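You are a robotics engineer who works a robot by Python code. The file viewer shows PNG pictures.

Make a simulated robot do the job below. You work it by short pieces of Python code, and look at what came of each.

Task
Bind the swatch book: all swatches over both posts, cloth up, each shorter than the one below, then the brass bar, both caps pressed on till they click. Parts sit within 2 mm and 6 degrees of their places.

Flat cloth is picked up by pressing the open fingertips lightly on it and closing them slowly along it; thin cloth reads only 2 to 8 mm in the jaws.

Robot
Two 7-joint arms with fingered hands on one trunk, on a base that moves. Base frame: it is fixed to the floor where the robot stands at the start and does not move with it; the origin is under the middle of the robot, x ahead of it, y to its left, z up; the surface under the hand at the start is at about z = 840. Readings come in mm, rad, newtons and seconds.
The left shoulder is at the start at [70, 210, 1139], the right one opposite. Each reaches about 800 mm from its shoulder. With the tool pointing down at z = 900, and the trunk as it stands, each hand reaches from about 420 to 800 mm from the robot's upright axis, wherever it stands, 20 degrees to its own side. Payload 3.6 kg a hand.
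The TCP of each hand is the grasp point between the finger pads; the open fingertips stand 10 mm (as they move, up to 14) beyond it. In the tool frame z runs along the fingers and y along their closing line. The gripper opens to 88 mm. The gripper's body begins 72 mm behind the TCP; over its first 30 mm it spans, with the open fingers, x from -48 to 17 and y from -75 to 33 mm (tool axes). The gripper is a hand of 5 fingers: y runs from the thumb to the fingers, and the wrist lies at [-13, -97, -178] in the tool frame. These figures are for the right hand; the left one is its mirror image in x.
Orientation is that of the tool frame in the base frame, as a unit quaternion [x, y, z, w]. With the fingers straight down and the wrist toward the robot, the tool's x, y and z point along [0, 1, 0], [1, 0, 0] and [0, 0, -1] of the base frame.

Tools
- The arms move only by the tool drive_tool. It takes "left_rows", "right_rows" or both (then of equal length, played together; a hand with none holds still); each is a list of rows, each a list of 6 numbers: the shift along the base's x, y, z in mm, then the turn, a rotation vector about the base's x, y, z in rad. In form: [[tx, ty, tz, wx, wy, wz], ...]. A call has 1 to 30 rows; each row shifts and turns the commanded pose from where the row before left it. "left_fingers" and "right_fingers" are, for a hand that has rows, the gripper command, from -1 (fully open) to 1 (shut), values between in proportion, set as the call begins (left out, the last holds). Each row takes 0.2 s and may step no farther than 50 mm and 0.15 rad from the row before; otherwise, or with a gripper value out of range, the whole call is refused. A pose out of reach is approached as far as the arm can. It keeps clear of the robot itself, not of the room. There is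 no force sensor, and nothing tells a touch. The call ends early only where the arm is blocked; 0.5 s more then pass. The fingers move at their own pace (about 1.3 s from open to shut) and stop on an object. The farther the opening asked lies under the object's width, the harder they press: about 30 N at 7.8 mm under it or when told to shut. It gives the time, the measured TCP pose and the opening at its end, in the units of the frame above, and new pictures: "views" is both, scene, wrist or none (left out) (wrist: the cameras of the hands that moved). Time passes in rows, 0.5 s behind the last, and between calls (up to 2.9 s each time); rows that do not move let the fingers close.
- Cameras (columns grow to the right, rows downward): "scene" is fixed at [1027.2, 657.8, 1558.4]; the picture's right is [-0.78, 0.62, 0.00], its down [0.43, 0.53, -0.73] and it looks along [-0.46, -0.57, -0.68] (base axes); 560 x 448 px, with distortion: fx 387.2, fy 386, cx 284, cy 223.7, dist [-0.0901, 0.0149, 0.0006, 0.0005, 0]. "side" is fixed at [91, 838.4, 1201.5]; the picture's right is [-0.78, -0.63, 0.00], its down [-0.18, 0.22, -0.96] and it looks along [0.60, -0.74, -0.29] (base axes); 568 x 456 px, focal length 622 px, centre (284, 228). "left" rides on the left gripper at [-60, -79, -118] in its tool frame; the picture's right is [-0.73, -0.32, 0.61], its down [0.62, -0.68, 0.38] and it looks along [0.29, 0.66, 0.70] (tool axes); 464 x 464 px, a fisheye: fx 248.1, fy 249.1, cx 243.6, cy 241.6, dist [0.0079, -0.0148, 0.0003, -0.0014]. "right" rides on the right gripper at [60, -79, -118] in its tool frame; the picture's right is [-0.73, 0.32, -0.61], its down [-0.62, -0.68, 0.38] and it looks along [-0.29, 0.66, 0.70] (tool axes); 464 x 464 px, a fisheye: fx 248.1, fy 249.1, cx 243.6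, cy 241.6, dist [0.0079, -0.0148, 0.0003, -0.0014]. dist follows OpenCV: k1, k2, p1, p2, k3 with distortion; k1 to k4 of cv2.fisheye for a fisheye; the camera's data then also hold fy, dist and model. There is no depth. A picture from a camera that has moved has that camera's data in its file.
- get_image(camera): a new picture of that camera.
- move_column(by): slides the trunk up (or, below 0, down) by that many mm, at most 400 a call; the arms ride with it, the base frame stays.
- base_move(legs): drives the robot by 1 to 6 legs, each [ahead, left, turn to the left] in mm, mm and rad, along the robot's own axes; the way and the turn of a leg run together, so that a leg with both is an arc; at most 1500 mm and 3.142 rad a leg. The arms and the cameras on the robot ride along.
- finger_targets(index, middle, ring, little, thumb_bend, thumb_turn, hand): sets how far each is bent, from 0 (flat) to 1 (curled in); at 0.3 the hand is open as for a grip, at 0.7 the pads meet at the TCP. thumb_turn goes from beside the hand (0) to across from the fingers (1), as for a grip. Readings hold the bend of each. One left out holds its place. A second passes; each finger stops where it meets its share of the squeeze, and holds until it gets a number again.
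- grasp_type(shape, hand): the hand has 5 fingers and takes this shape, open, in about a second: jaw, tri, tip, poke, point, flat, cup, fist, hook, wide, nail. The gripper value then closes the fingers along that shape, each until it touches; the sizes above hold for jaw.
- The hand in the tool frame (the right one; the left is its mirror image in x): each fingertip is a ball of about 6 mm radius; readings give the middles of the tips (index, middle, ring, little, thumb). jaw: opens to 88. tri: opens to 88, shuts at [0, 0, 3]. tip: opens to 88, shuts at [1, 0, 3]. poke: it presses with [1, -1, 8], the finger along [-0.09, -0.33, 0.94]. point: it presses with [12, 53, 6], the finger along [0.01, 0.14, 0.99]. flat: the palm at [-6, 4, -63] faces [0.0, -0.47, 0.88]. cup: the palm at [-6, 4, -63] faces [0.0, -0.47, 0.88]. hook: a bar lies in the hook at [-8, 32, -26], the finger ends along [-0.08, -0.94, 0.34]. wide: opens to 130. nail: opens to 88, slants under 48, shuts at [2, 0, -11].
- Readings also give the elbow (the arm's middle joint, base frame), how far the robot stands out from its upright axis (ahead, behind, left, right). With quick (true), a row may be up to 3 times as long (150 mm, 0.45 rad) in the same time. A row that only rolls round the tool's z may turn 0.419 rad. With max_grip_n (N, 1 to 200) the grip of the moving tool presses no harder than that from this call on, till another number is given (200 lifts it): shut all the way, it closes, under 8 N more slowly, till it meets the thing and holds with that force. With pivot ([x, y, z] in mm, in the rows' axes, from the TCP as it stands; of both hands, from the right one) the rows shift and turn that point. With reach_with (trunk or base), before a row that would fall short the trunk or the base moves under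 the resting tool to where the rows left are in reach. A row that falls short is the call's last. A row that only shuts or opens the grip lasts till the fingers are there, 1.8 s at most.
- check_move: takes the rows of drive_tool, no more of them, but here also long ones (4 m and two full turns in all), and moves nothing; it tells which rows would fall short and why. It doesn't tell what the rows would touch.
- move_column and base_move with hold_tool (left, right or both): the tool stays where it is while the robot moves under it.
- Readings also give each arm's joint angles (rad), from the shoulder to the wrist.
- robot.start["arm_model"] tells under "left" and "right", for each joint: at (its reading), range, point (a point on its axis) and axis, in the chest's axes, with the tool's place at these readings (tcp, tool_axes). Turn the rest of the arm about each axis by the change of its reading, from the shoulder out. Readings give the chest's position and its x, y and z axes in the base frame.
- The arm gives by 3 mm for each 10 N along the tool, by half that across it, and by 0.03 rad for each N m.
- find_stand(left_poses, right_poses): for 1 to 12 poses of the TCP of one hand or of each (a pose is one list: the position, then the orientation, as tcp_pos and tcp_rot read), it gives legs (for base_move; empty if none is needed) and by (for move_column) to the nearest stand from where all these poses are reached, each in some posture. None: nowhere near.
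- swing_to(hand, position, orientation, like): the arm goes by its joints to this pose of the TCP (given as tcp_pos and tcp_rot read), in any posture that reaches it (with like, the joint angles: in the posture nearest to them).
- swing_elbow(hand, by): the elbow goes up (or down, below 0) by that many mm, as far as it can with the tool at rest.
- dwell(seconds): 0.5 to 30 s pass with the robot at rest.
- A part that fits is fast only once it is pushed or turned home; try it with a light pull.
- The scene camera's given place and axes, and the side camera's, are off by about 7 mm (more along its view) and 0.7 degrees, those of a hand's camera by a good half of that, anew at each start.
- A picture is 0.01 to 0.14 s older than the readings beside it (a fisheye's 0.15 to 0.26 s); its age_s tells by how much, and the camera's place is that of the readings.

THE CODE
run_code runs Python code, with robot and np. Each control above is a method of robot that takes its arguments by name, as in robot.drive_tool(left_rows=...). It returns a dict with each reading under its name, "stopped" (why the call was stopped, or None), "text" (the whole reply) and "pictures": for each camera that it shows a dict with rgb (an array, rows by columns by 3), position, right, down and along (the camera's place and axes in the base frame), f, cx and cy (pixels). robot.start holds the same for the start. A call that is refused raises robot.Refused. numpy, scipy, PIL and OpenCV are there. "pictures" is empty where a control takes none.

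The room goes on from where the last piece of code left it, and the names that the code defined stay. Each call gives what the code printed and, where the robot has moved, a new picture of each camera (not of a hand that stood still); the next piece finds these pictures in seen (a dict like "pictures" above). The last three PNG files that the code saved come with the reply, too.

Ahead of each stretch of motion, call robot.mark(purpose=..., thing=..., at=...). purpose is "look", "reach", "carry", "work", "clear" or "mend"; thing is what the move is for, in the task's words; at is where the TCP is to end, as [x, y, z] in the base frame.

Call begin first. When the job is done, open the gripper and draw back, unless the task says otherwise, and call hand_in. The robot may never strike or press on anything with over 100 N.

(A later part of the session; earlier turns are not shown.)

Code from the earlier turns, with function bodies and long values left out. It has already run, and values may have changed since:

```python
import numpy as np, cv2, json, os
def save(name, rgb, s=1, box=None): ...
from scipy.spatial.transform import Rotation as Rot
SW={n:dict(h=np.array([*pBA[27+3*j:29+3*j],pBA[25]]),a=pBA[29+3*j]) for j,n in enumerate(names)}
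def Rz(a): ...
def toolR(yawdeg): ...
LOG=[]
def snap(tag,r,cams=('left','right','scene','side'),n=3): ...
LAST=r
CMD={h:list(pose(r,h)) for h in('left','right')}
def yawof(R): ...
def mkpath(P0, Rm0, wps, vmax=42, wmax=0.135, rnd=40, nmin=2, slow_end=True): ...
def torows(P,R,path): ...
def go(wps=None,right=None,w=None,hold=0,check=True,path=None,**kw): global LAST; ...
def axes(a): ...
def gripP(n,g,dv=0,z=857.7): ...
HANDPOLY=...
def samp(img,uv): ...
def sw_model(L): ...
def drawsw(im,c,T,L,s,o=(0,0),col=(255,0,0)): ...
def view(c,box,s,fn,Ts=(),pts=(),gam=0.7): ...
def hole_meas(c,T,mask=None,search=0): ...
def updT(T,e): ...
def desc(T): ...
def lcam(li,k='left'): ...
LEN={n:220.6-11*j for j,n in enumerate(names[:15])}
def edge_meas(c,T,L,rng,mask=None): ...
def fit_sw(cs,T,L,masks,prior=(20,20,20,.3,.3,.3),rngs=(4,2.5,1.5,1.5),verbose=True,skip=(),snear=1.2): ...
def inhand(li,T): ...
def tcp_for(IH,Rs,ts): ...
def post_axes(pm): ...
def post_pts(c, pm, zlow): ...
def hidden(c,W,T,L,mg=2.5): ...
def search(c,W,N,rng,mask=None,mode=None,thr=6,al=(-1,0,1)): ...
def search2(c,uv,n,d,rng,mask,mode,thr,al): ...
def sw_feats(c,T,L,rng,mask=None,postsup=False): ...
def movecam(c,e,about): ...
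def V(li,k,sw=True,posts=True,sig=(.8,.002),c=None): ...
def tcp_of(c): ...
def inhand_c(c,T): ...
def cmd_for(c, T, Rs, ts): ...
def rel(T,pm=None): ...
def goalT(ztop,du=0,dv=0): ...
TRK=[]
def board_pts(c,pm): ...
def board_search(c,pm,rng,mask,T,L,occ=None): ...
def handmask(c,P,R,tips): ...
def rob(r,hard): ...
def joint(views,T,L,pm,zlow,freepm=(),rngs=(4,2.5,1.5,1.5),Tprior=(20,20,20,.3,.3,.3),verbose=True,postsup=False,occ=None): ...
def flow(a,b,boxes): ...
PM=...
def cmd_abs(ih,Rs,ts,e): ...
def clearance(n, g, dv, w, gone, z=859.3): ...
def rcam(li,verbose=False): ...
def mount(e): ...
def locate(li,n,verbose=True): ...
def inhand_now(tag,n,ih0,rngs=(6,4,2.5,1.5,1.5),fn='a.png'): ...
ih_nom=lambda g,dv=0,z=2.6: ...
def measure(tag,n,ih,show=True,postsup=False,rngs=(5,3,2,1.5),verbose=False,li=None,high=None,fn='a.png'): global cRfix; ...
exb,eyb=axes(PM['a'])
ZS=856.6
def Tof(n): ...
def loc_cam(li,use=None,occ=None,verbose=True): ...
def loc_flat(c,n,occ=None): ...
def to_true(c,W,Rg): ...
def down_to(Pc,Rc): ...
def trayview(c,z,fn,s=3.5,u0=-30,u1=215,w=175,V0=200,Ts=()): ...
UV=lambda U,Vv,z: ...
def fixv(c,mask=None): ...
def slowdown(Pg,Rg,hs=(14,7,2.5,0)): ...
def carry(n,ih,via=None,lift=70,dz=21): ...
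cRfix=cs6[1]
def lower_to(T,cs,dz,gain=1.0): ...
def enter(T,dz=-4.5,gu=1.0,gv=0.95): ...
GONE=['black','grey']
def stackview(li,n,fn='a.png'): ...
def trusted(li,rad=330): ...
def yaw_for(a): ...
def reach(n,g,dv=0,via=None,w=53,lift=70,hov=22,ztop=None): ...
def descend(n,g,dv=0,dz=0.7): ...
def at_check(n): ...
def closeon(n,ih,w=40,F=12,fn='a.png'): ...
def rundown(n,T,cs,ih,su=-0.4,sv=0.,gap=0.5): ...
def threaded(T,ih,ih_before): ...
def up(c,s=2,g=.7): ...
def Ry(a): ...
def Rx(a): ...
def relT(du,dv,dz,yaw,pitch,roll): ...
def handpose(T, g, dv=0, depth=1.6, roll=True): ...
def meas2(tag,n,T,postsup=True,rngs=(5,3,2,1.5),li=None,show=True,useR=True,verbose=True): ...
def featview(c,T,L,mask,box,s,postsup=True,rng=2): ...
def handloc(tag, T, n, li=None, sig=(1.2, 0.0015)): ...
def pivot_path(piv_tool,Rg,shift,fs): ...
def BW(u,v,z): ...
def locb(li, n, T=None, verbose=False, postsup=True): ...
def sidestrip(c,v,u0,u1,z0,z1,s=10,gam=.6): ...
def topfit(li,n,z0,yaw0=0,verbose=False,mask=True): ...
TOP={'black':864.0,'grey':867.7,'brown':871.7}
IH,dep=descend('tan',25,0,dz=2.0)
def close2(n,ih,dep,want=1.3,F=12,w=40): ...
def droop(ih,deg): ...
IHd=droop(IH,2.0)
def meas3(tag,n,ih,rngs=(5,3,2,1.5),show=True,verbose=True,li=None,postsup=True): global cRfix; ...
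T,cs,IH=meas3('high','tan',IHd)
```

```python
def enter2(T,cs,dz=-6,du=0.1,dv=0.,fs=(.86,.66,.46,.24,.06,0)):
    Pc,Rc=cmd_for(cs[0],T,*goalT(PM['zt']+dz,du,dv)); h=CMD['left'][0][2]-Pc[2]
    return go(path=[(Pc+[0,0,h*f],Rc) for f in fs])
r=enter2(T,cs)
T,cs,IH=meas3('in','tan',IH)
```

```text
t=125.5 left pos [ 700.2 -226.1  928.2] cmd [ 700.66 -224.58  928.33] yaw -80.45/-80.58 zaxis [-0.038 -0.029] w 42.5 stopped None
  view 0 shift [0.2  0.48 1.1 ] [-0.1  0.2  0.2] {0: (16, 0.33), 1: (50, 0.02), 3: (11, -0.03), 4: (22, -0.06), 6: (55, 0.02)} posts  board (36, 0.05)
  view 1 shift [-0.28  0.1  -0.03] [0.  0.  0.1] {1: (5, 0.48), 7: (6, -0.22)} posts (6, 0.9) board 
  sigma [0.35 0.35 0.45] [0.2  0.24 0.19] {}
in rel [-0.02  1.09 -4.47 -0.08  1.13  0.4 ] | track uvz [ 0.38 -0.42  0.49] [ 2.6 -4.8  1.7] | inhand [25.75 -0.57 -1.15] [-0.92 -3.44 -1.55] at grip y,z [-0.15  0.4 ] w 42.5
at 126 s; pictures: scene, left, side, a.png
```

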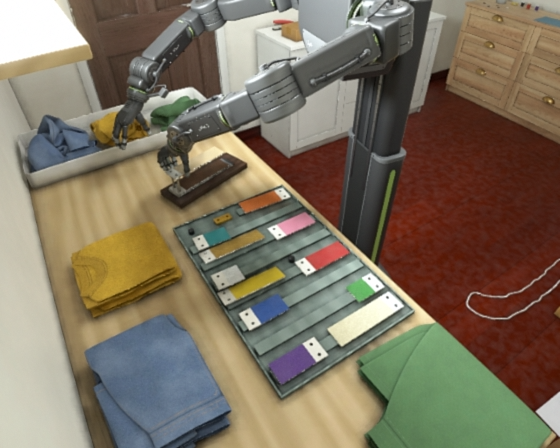

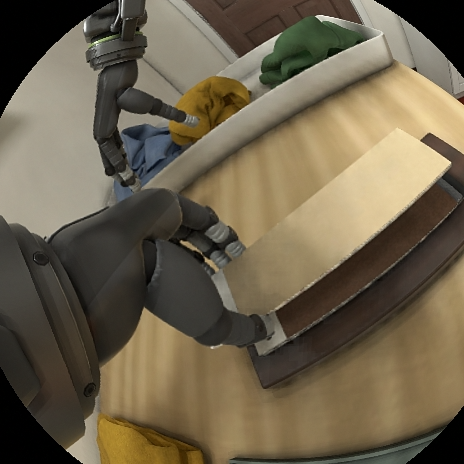

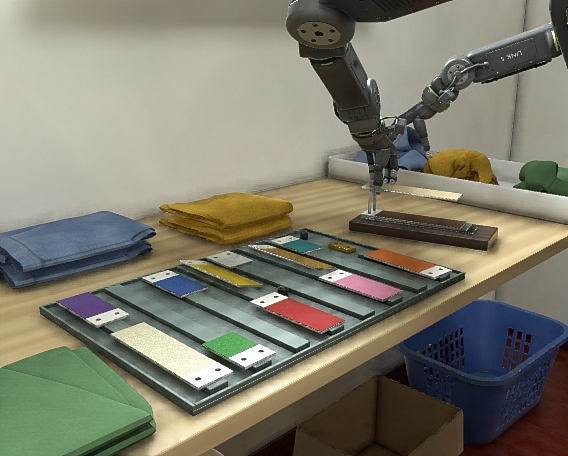

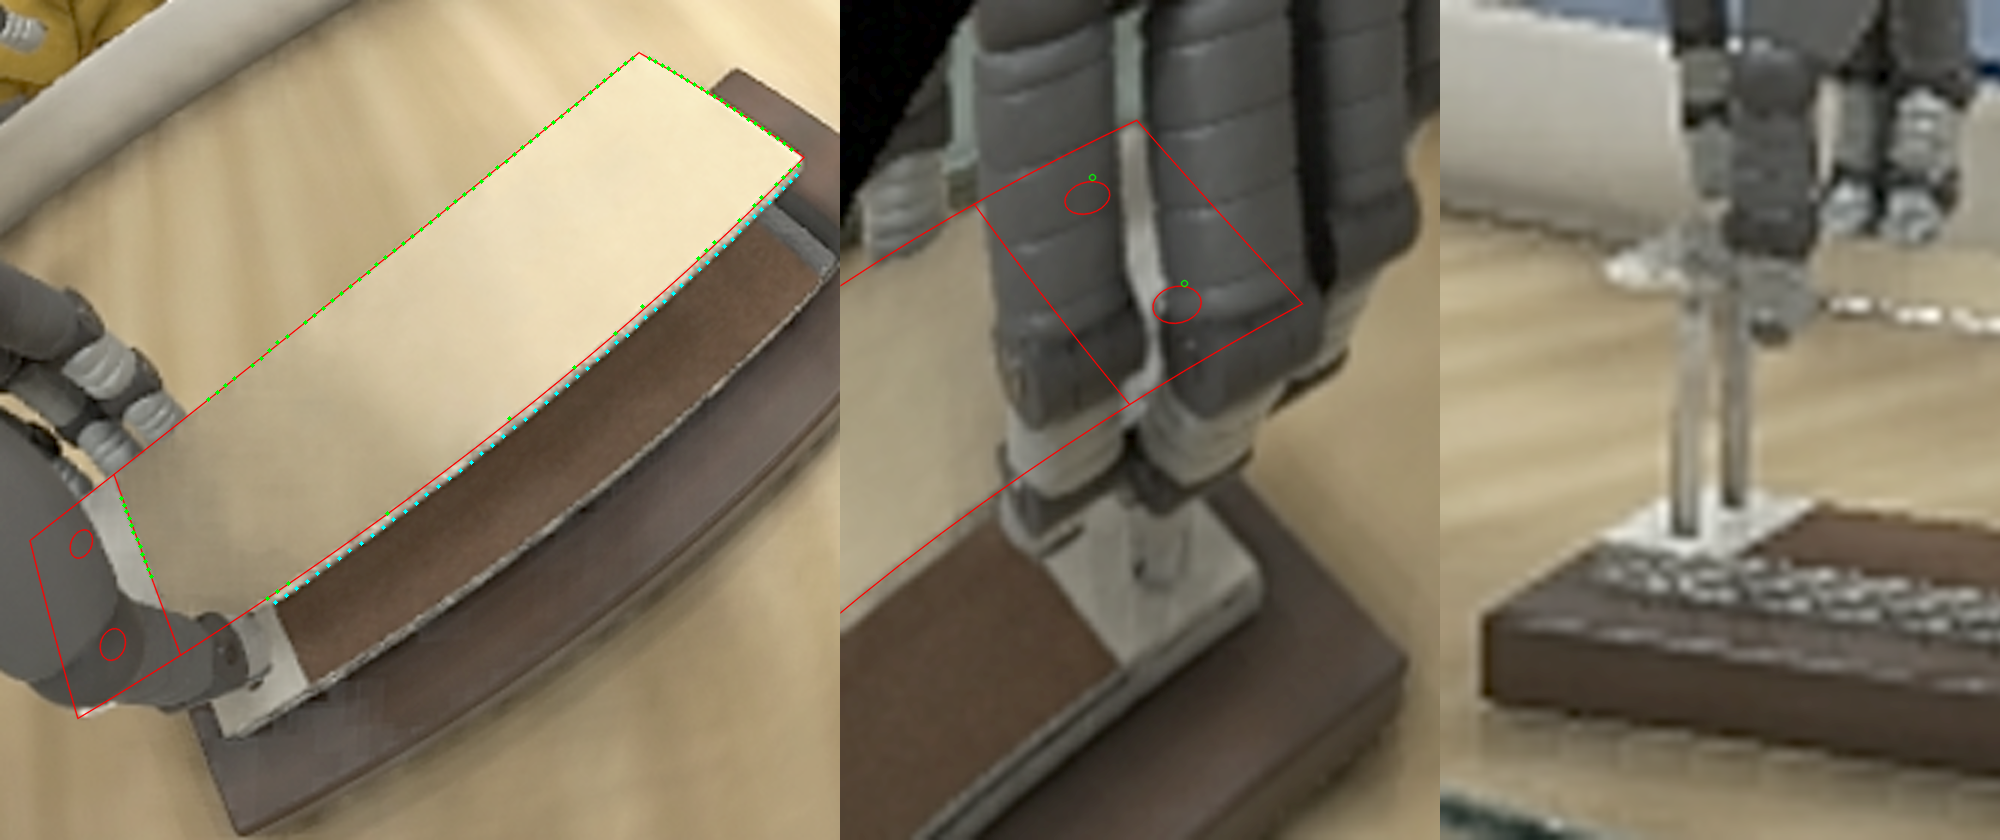

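```python
def down2(n,T,cs,su=-.4,sv=0.,gap=.6,vmax=14):
    P,R=tcp_of(cs[0]); low=min((P+R@np.array(t))[2] for t in LAST['left_fingertips'])-6.8
    h=low-(max(TOP.values())+gap); P0c,R0c=CMD['left']; print('down by',round(h,1))
    return go([(P0c+su*exb+sv*eyb-[0,0,h],R0c)],vmax=vmax)
r=down2('tan',T,cs,su=-.4,sv=0)
T,cs,IH=meas3('down','tan',IH)
```

```text
down by 46.3
t=127.0 left pos [ 701.2 -226.   882.4] cmd [ 700.26 -224.65  882.02] yaw -80.68/-80.58 zaxis [-0.04  -0.027] w 42.6 stopped None
  view 0 shift [ 0.39 -1.13 -1.34] [ 0.6 -0.  -1.2] {0: (50, 0.09), 1: (52, -0.02), 3: (11, -0.04), 4: (22, 0.0), 6: (52, -0.78)} posts  board (69, 0.05)
  view 1 shift [-0.08  0.37  0.22] [ 0.1  0.  -0. ] {0: (1, 0.01), 1: (9, -0.22), 7: (10, -0.35)} posts  board 
  sigma [0.31 0.32 0.43] [0.21 0.24 0.17] {}
down rel [ -0.72   1.81 -48.53  -0.17   3.15  -2.2 ] | track uvz [ 1.03 -1.51  0.41] [ 1.6 -2.3  0.1] | inhand [24.65 -2.35 -3.54] [-0.87 -5.6   1.01] at grip y,z [-1.97 -1.13] w 42.6
at 127 s; pictures: scene, left, side, a.png
```

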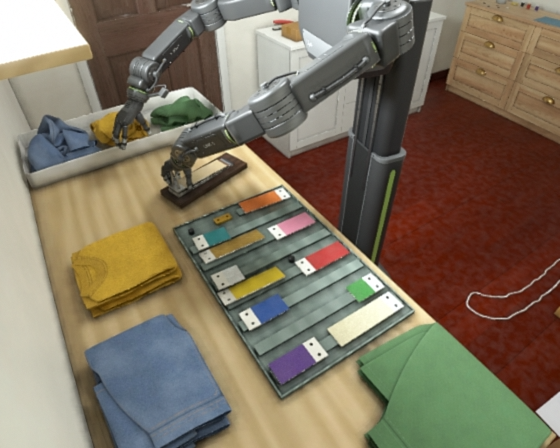

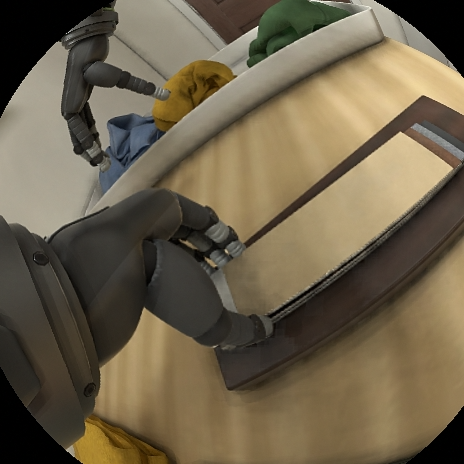

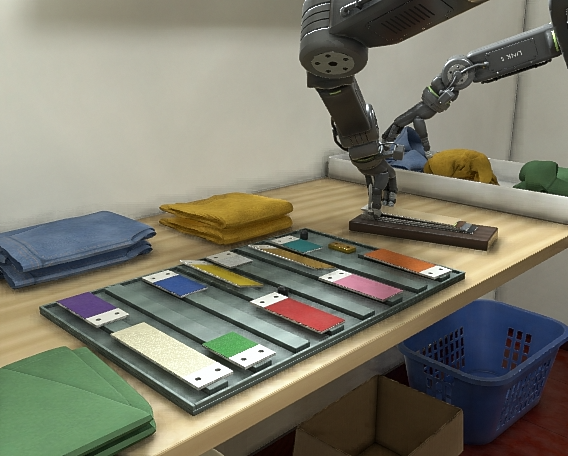

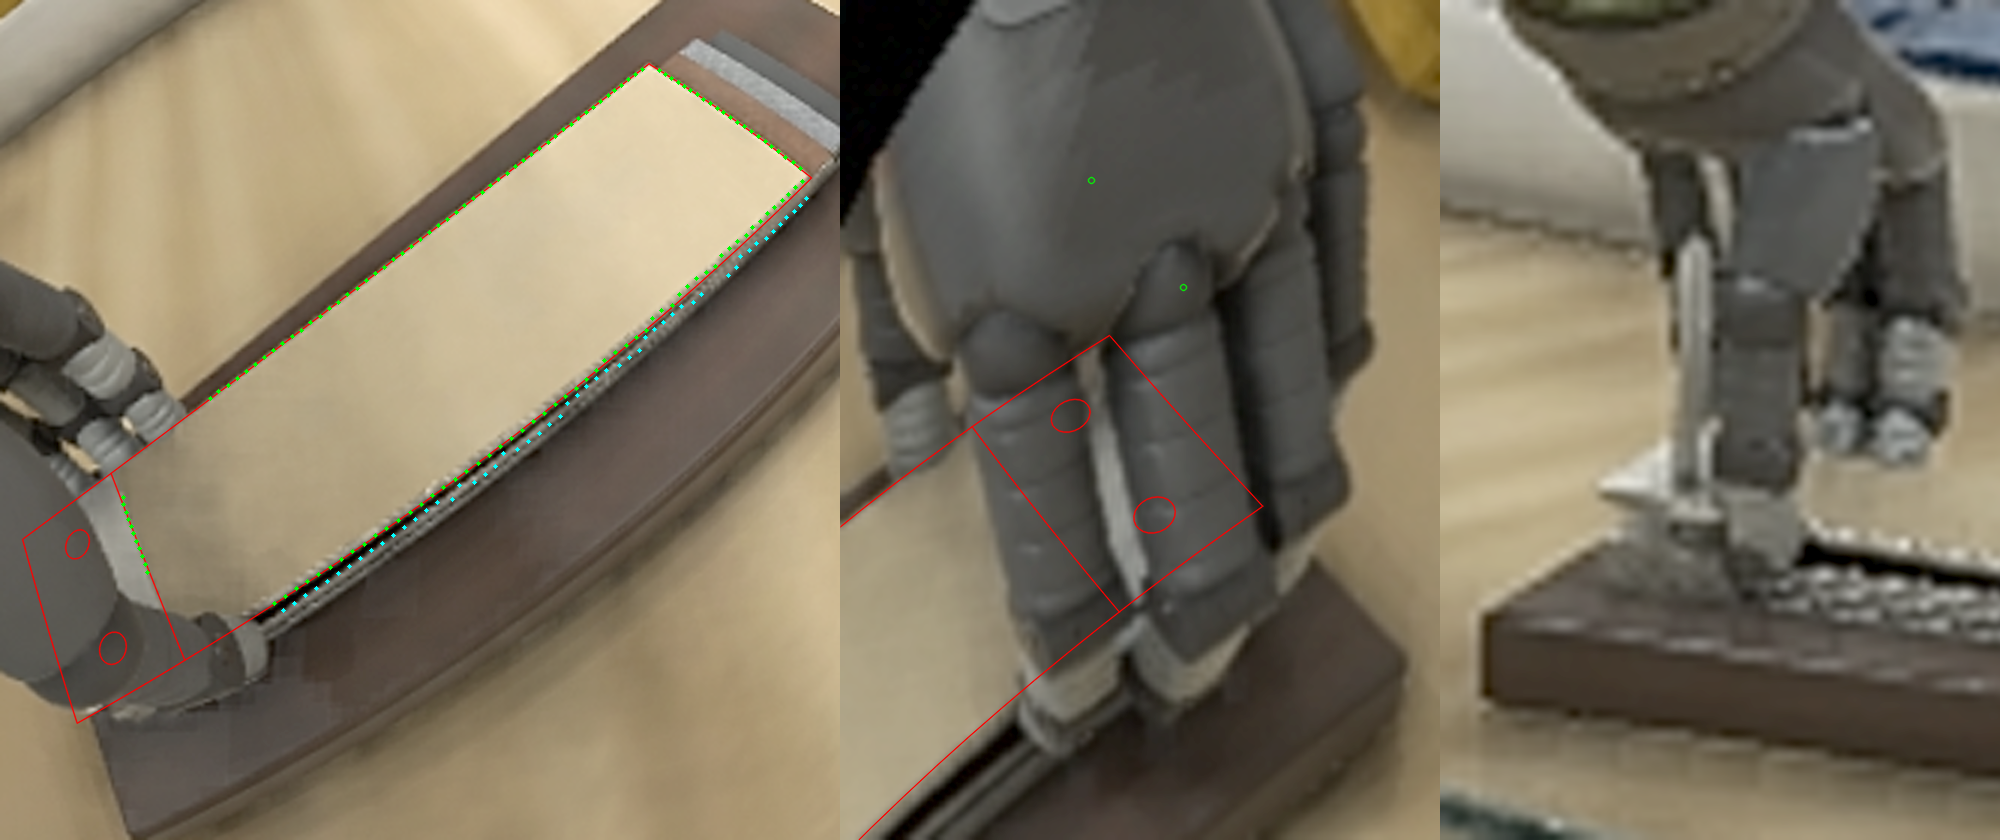

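```python
def release(n,w=54):
    robot.mark(purpose='clear',thing=n+' swatch',at=[float(v) for v in CMD['left'][0]])
    go([],w=w,hold=1,check=False); snap('rel_'+n,LAST,('left','right','side')); li=len(LOG)-1
    TOP[n]=max(TOP.values())+3.7; GONE.append(n)
    c=lcam(li); Tg=goalT(TOP[n])
    a=view(c,(184,90,464,370),3,None,[(Tg,LEN[n])]); b=view(rcam(li),(0,100,100,240),6,None,[(Tg,LEN[n])]); s=view(lcam(li,'side'),(345,160,415,244),10,None)[:,:560]
    save('a.png',np.concatenate([a,b,s],1))
release('tan')
def reach2(n,g,dv=0,via=None,w=53,hov=22,ztop=None,W=None,yg=None):
    W=gripP(n,g,dv,(ztop or ZS)+0.8) if W is None else W; yg=yaw_for(SW[n]['a']) if yg is None else yg; P0c,R0c=CMD['left']
    wp=[(np.r_[(P0c-8*exb)[:2],980],yawof(R0c))]+(via or [])+[(W+[0,0,hov+50],yg),(W+[0,0,hov+22],yg)]
    return mkpath(P0c,R0c,wp,vmax=48,wmax=0.143,rnd=32)+slowdown(W+[0,0,hov],toolR(yg) if np.ndim(yg)==0 else yg),W
for via in ([([660,150,985],10)],[([690,180,975],20)]):
    path,W=reach2('cream',68,via=via); print(len(path),W,robot.check_move(left_rows=torows(*CMD['left'],path)[:30])['text'][:200])
print(np.array([p for p,_ in path[:6]]).round(1))
```

```text
t=128.2 left pos [ 701.5 -225.9  882.2] cmd [ 700.26 -224.65  882.02] yaw -80.56/-80.58 zaxis [-0.04  -0.027] w 53.4 stopped None
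28 [603.754 415.725 857.4  ] every row is in reach
left fingertips at the last pose, as now bent (base frame): [[612.0, 445.0, 877.0], [599.0, 448.0, 877.0], [584.0, 449.0, 880.0], [572.0, 452.0, 890.0], [601.0, 380.0, 877.0]]
28 [603.754 415.725 857.4  ] every row is in reach
left fingertips at the last pose, as now bent (base frame): [[612.0, 446.0, 876.0], [598.0, 448.0, 876.0], [583.0, 450.0, 879.0], [571.0, 453.0, 889.0], [601.0, 381.0, 876.0]]
[[ 698.7 -224.9  901.2]
 [ 695.3 -225.6  944.2]
 [ 692.4 -206.4  978.2]
 [ 692.1 -173.5  979.4]
 [ 691.9 -140.5  978.9]
 [ 691.7 -107.4  978.5]]
at 128 s; pictures: scene, left, side, a.png
```

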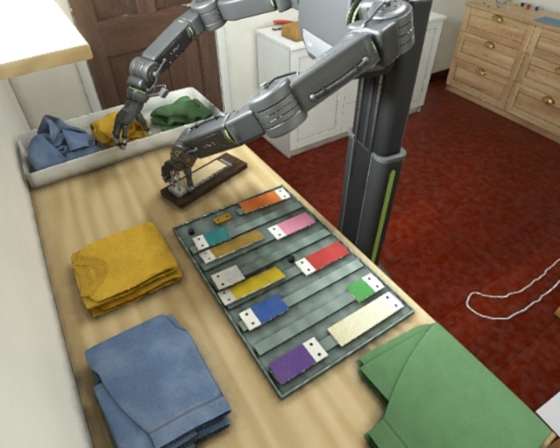

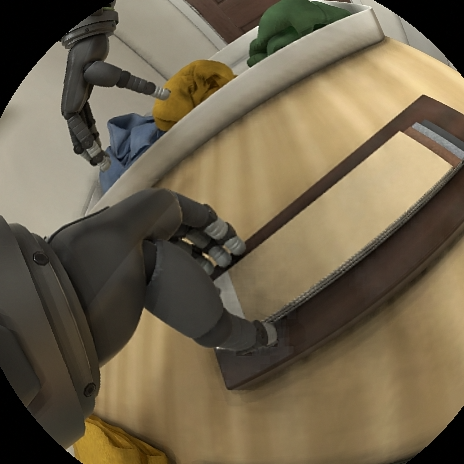

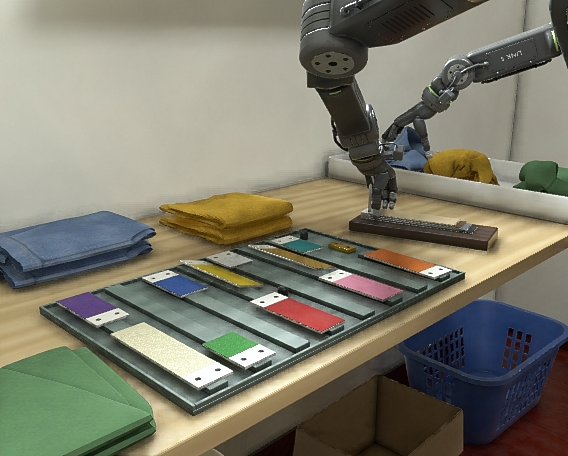

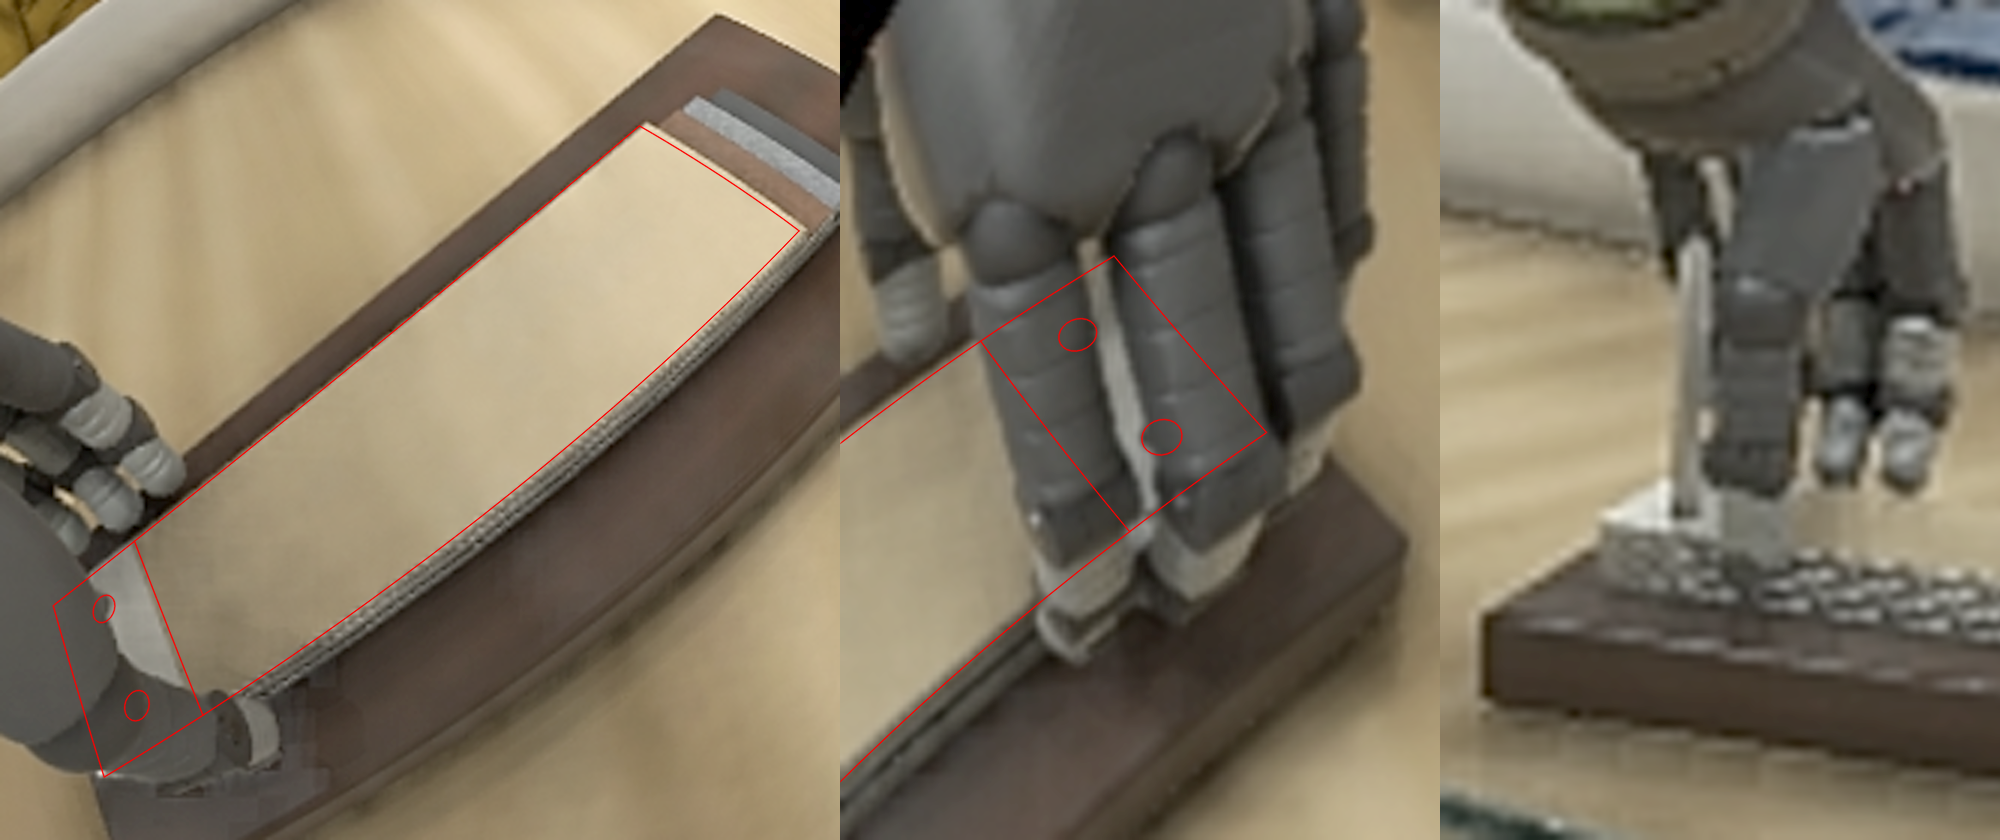

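```python
def hoverinfo(n,others=(),prev=None,box=(100,40,464,464)):
    snap('hover_'+n,LAST); li=len(LOG)-1; c=loc_cam(li,use=trusted(li)); T,e=loc_flat(c,n); print(n,desc(T),e.round(2),'track',(tcp_of(c)[0]-CMD['left'][0]).round(2))
    view(c,box,2.6,'a.png',[(T,LEN[n])]+[(Tof(m),LEN[m]) for m in others])
    if prev:
        T_,c_=topfit(li,prev,TOP[prev],0); print(prev,'top %.2f'%T_[1][2],rel(T_).round(2))
        a=view(c_,(0,100,100,230),6,None,[(T_,LEN[prev])]); s=view(lcam(li,'side'),(345,165,505,243),10,None)[:,:1400]; save('b.png',np.concatenate([a,s],1))
    return c,T
path,W=reach2('cream',68,via=[([660,150,985],10)])
robot.mark(purpose='reach',thing='cream swatch',at=[float(v) for v in gripP('cream',25)])
r=go(path=path,w=53)
c,T=hoverinfo('cream',('green','purple'),'tan')
```

```text
t=135.0 left pos [604.4 414.8 880.1] cmd [603.75 415.72 879.4 ] yaw 84.38/84.33 zaxis [0.    0.004] w 53.3 stopped None
  cam shift [ 0.77  1.24 -2.47] [ 0.6 -0.5 -0.6] n 352 med px 0.17
cream holes [536.14 422.4  856.57] yaw 174.36 pitch(head up) 0.00 roll(left up) 0.00 [ 0.05 -0.04  0.  ] track [ 1.93 -0.52  0.19]
tan top 875.03 [ -0.01   0.27 -58.37  -0.35  -0.     0.01]
at 135 s; pictures: scene, left, side, a.png, b.png
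```

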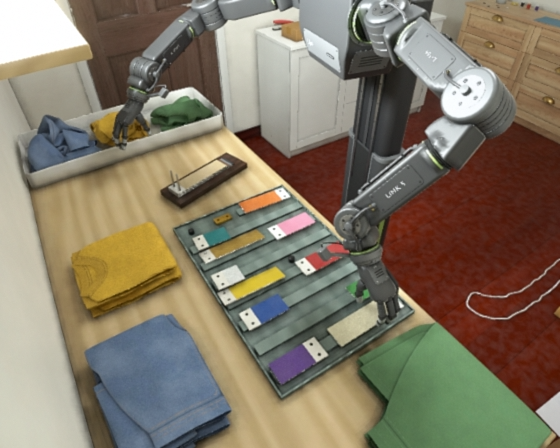

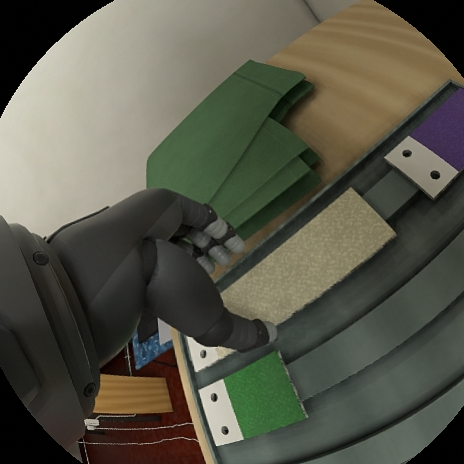

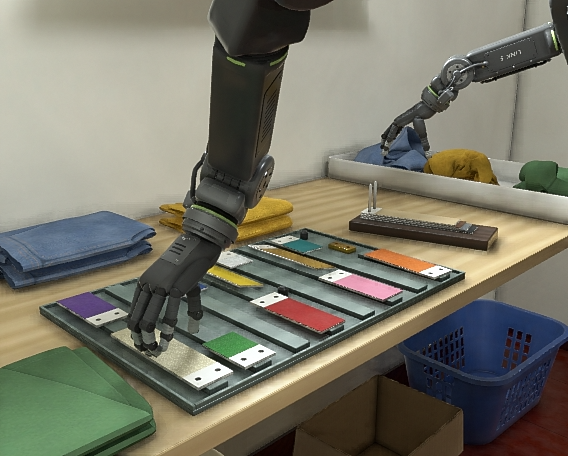

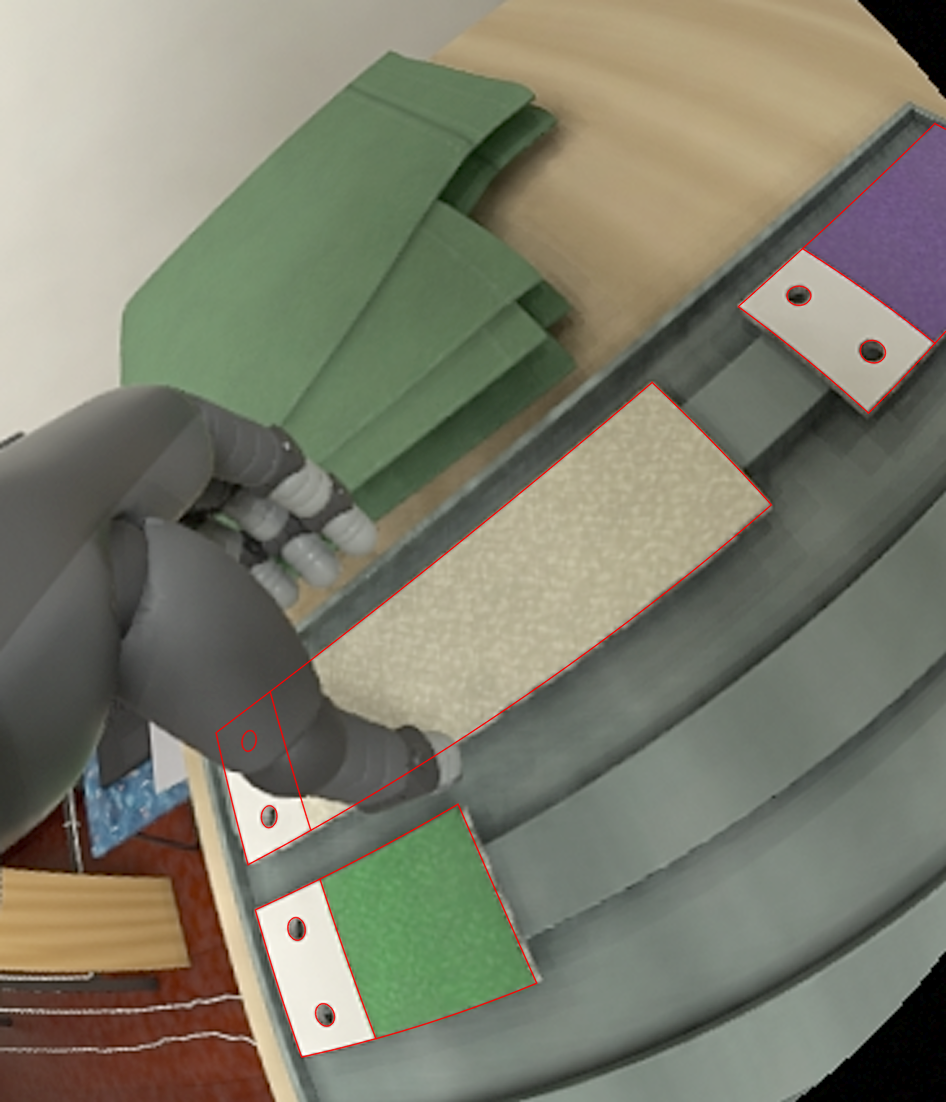

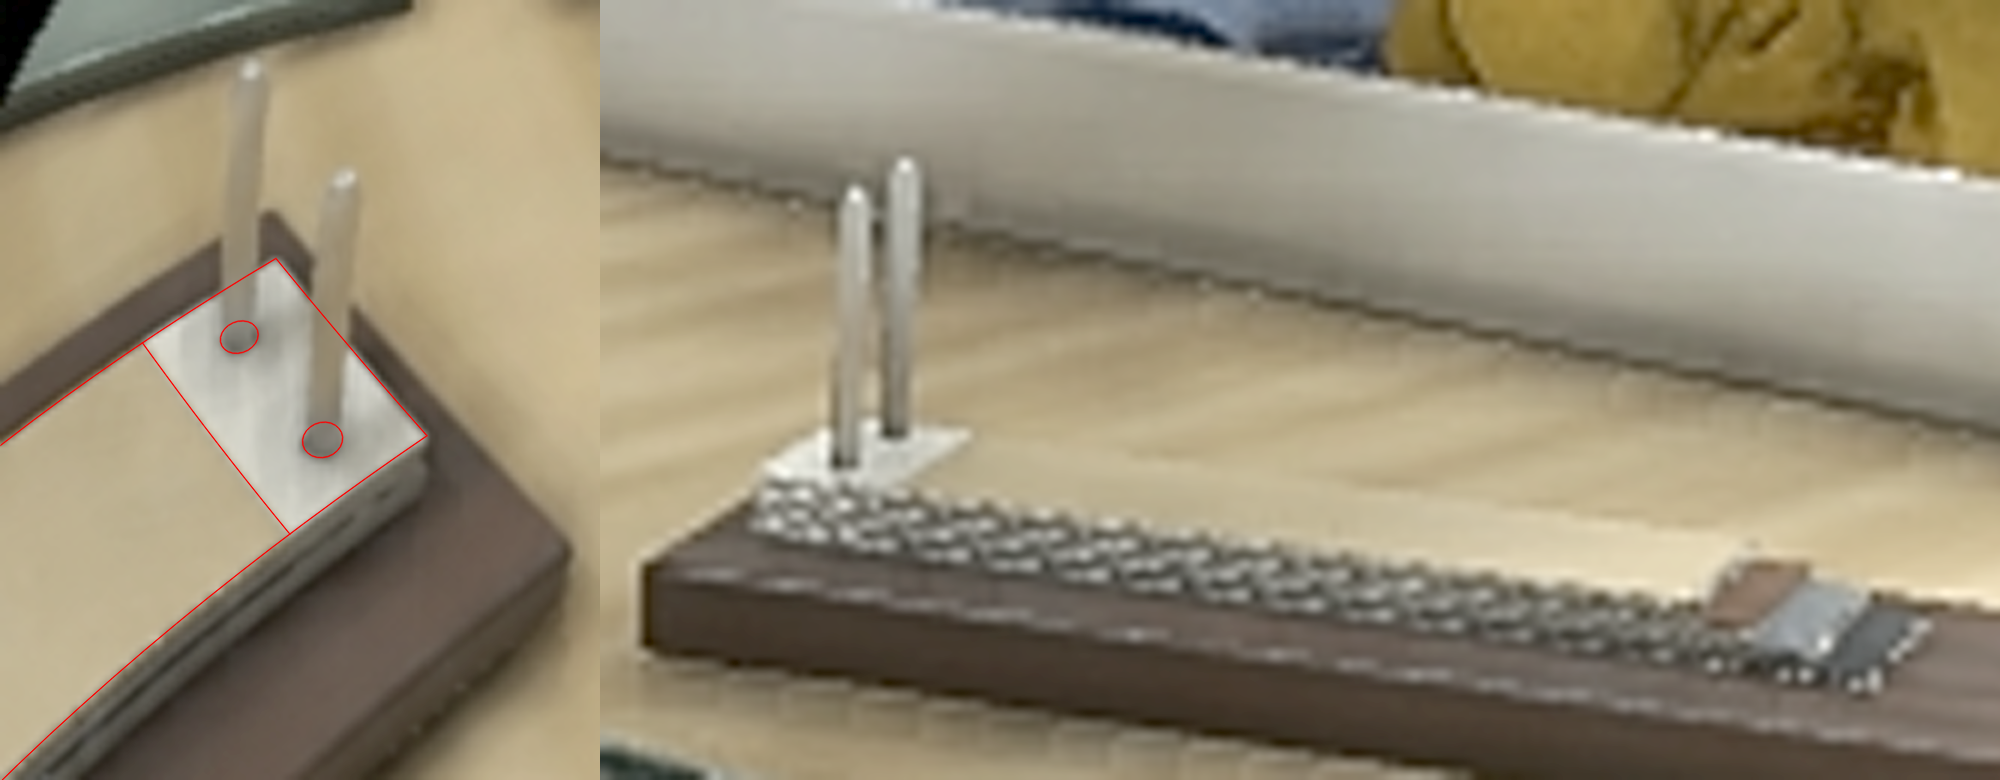

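```python
TOP.update(black=863.8,grey=867.5,brown=871.2,tan=875.0)
IH,dep=descend('cream',69,-1.0,dz=2.2); print(LAST['left_fingertips'])
```

```text
cam shift [ 0.77  1.24 -2.47] [ 0.6 -0.5 -0.6] n 352 med px 0.17
   cream holes [536.14 422.4  856.57] yaw 174.36 pitch(head up) 0.00 roll(left up) 0.00 [ 0.054 -0.037  0.   ] track [ 1.93 -0.52  0.19]
t=136.4 left pos [603.5 415.7 858.9] cmd [602.97 417.13 857.98] yaw 84.27/84.18 zaxis [-0.    -0.006] w 53.3 stopped None
  cam shift [ 1.14  0.11 -0.48] [ 0.  -1.8 -0.7] n 333 med px 0.18
   at: depth 1.68 reading depth 2.33 inhand [68.33 -0.26  1.72] moved [ 0.07  0.01 -0.  ]
[[-5.4, 33.5, 2.6], [9.0, 33.0, 2.3], [23.2, 33.6, 0.4], [35.2, 31.5, -8.7], [-0.1, -33.0, 3.2]]
at 136 s; pictures: scene, left, side, a.png
```

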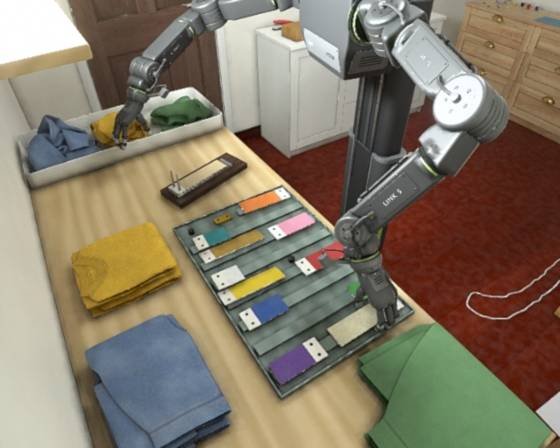

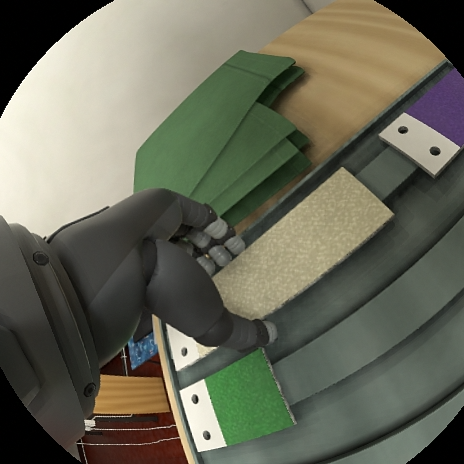

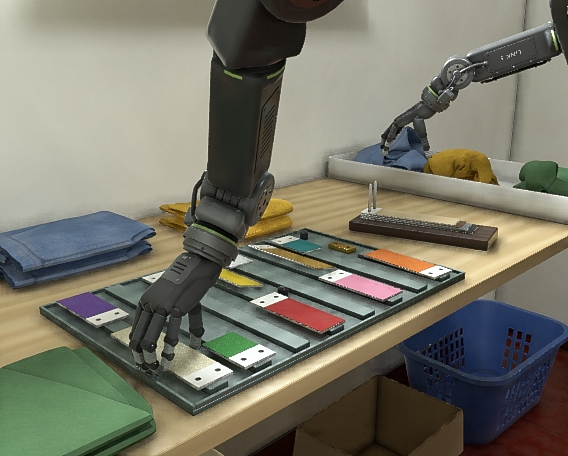

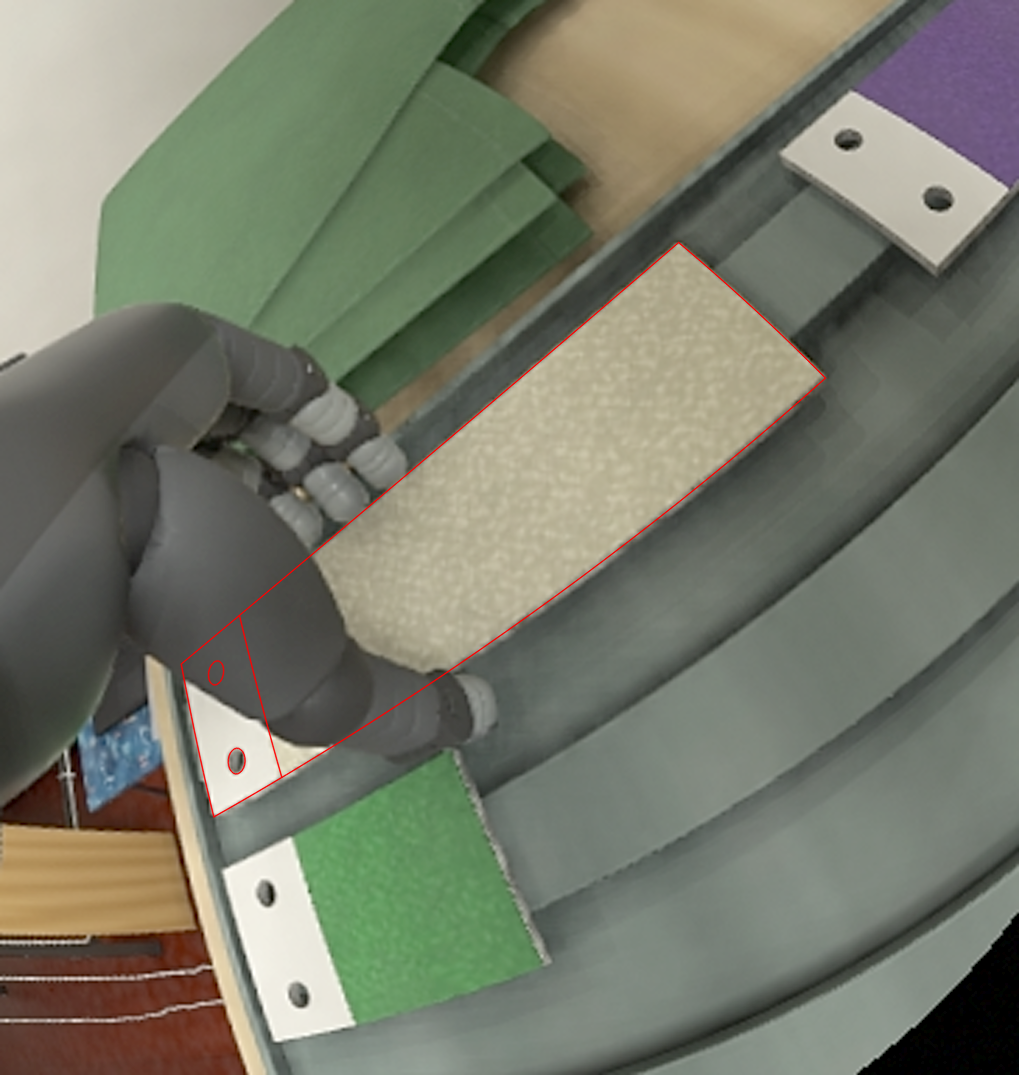

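```python
P0c,R0c=CMD['left']; ex,ey=axes(SW['cream']['a']); print('yaw in hand',np.degrees(IH[0][1,0]))
r=go(path=[(P0c+ex*41.3*f-ey*1.2*min(1,f*12),R0c) for f in (.08,.26,.5,.74,.92,1)])
IH,dep=at_check('cream')
li=len(LOG)-1; c=loc_cam(li,use=['cream','purple']); print(loc_flat(c,'green')[1].round(2))
```

```text
yaw in hand -0.18583591411673578
t=138.0 left pos [562.9 422.  858.2] cmd [561.99 422.39 857.98] yaw 84.16/84.18 zaxis [-0.    -0.006] w 52.9 stopped None
  cam shift [ 1.68 -0.96 -1.38] [0.6 1.7 1.1] n 260 med px 0.18
   at: depth 0.62 reading depth 1.63 inhand [28.39 -1.99  0.68] moved [ 0.1 -0.1  0. ]
  cam shift [ 1.52 -0.76 -1.51] [ 0.2  0.2 -0.7] n 118 med px 0.07
[-0.19  0.26  0.  ]
at 138 s; pictures: scene, left, side, a.png
```

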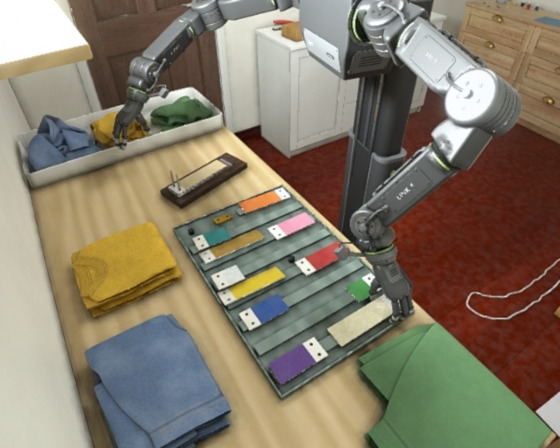

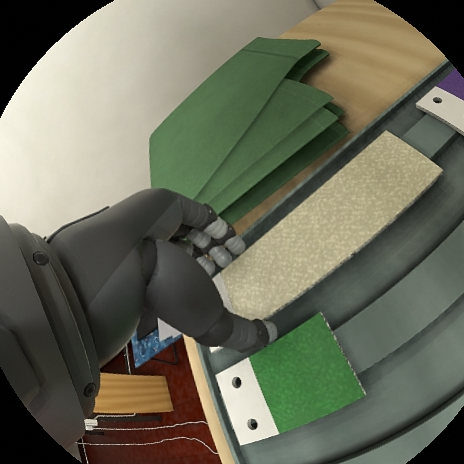

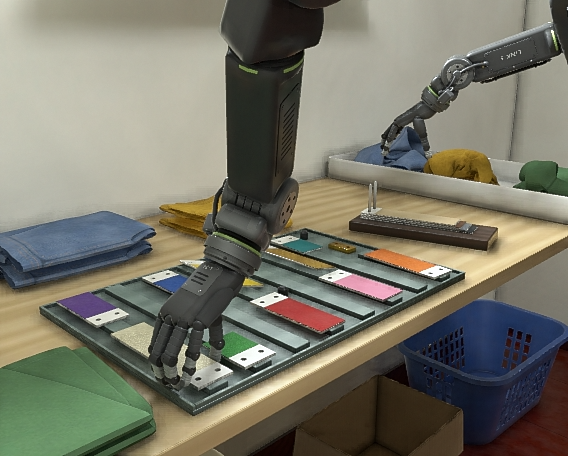

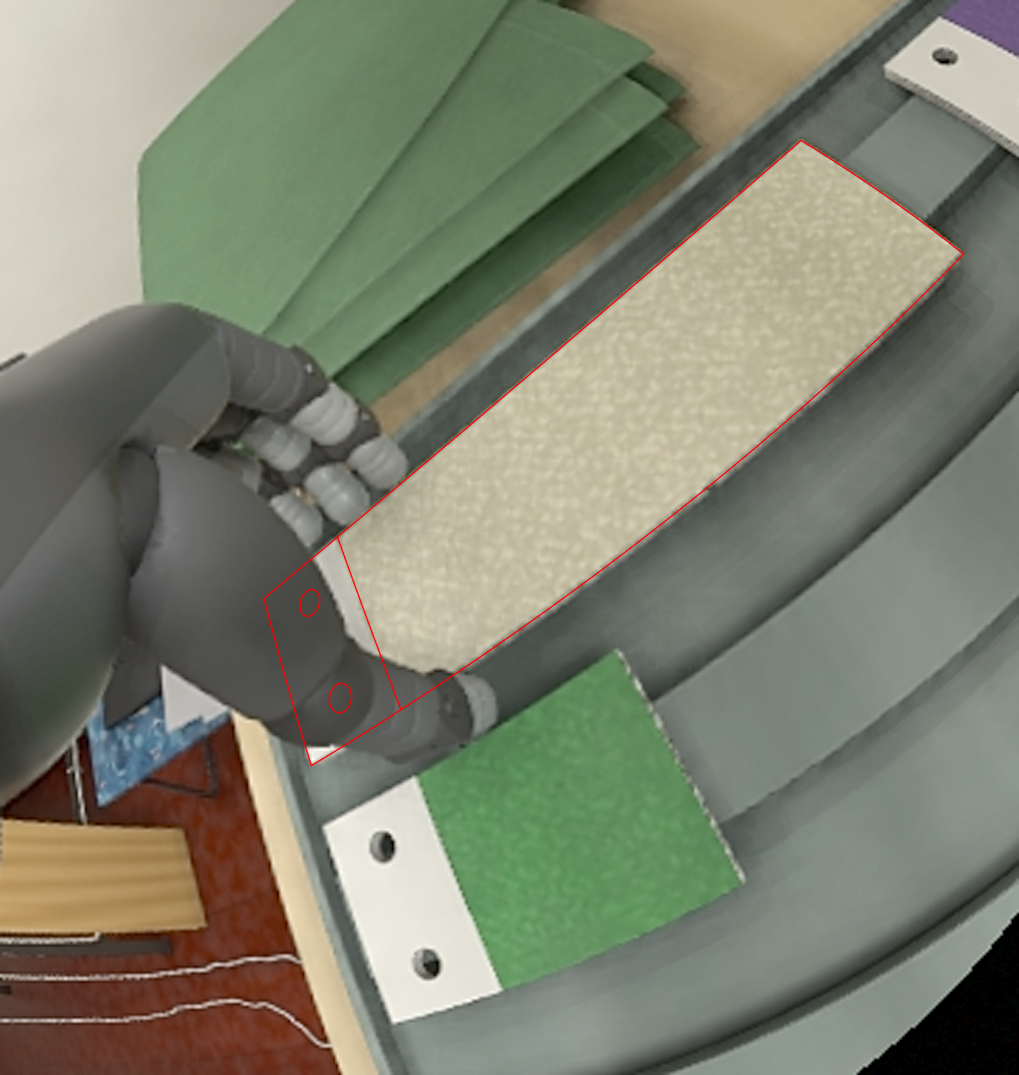

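```python
IH=close2('cream',IH,dep,want=1.0)
```

```text
t=140.1 left pos [562.4 420.4 857.7] cmd [561.99 422.39 858.86] yaw 84.16/84.18 zaxis [-0.002 -0.008] w 42.3 stopped None
grip_cream inhand [27.32 -0.24  0.27] yaw,pitch,roll [-0.41  0.23 -1.21] at grip y,z [-0.05  0.16] tips [[-5.1, 27.5, 2.7], [10.0, 26.3, 2.5], [23.0, 26.8, -0.3], [36.2, 23.7, -10.2], [0.1, -29.0, 2.2]] 42.3
at 140 s; pictures: scene, left, side, a.png
```

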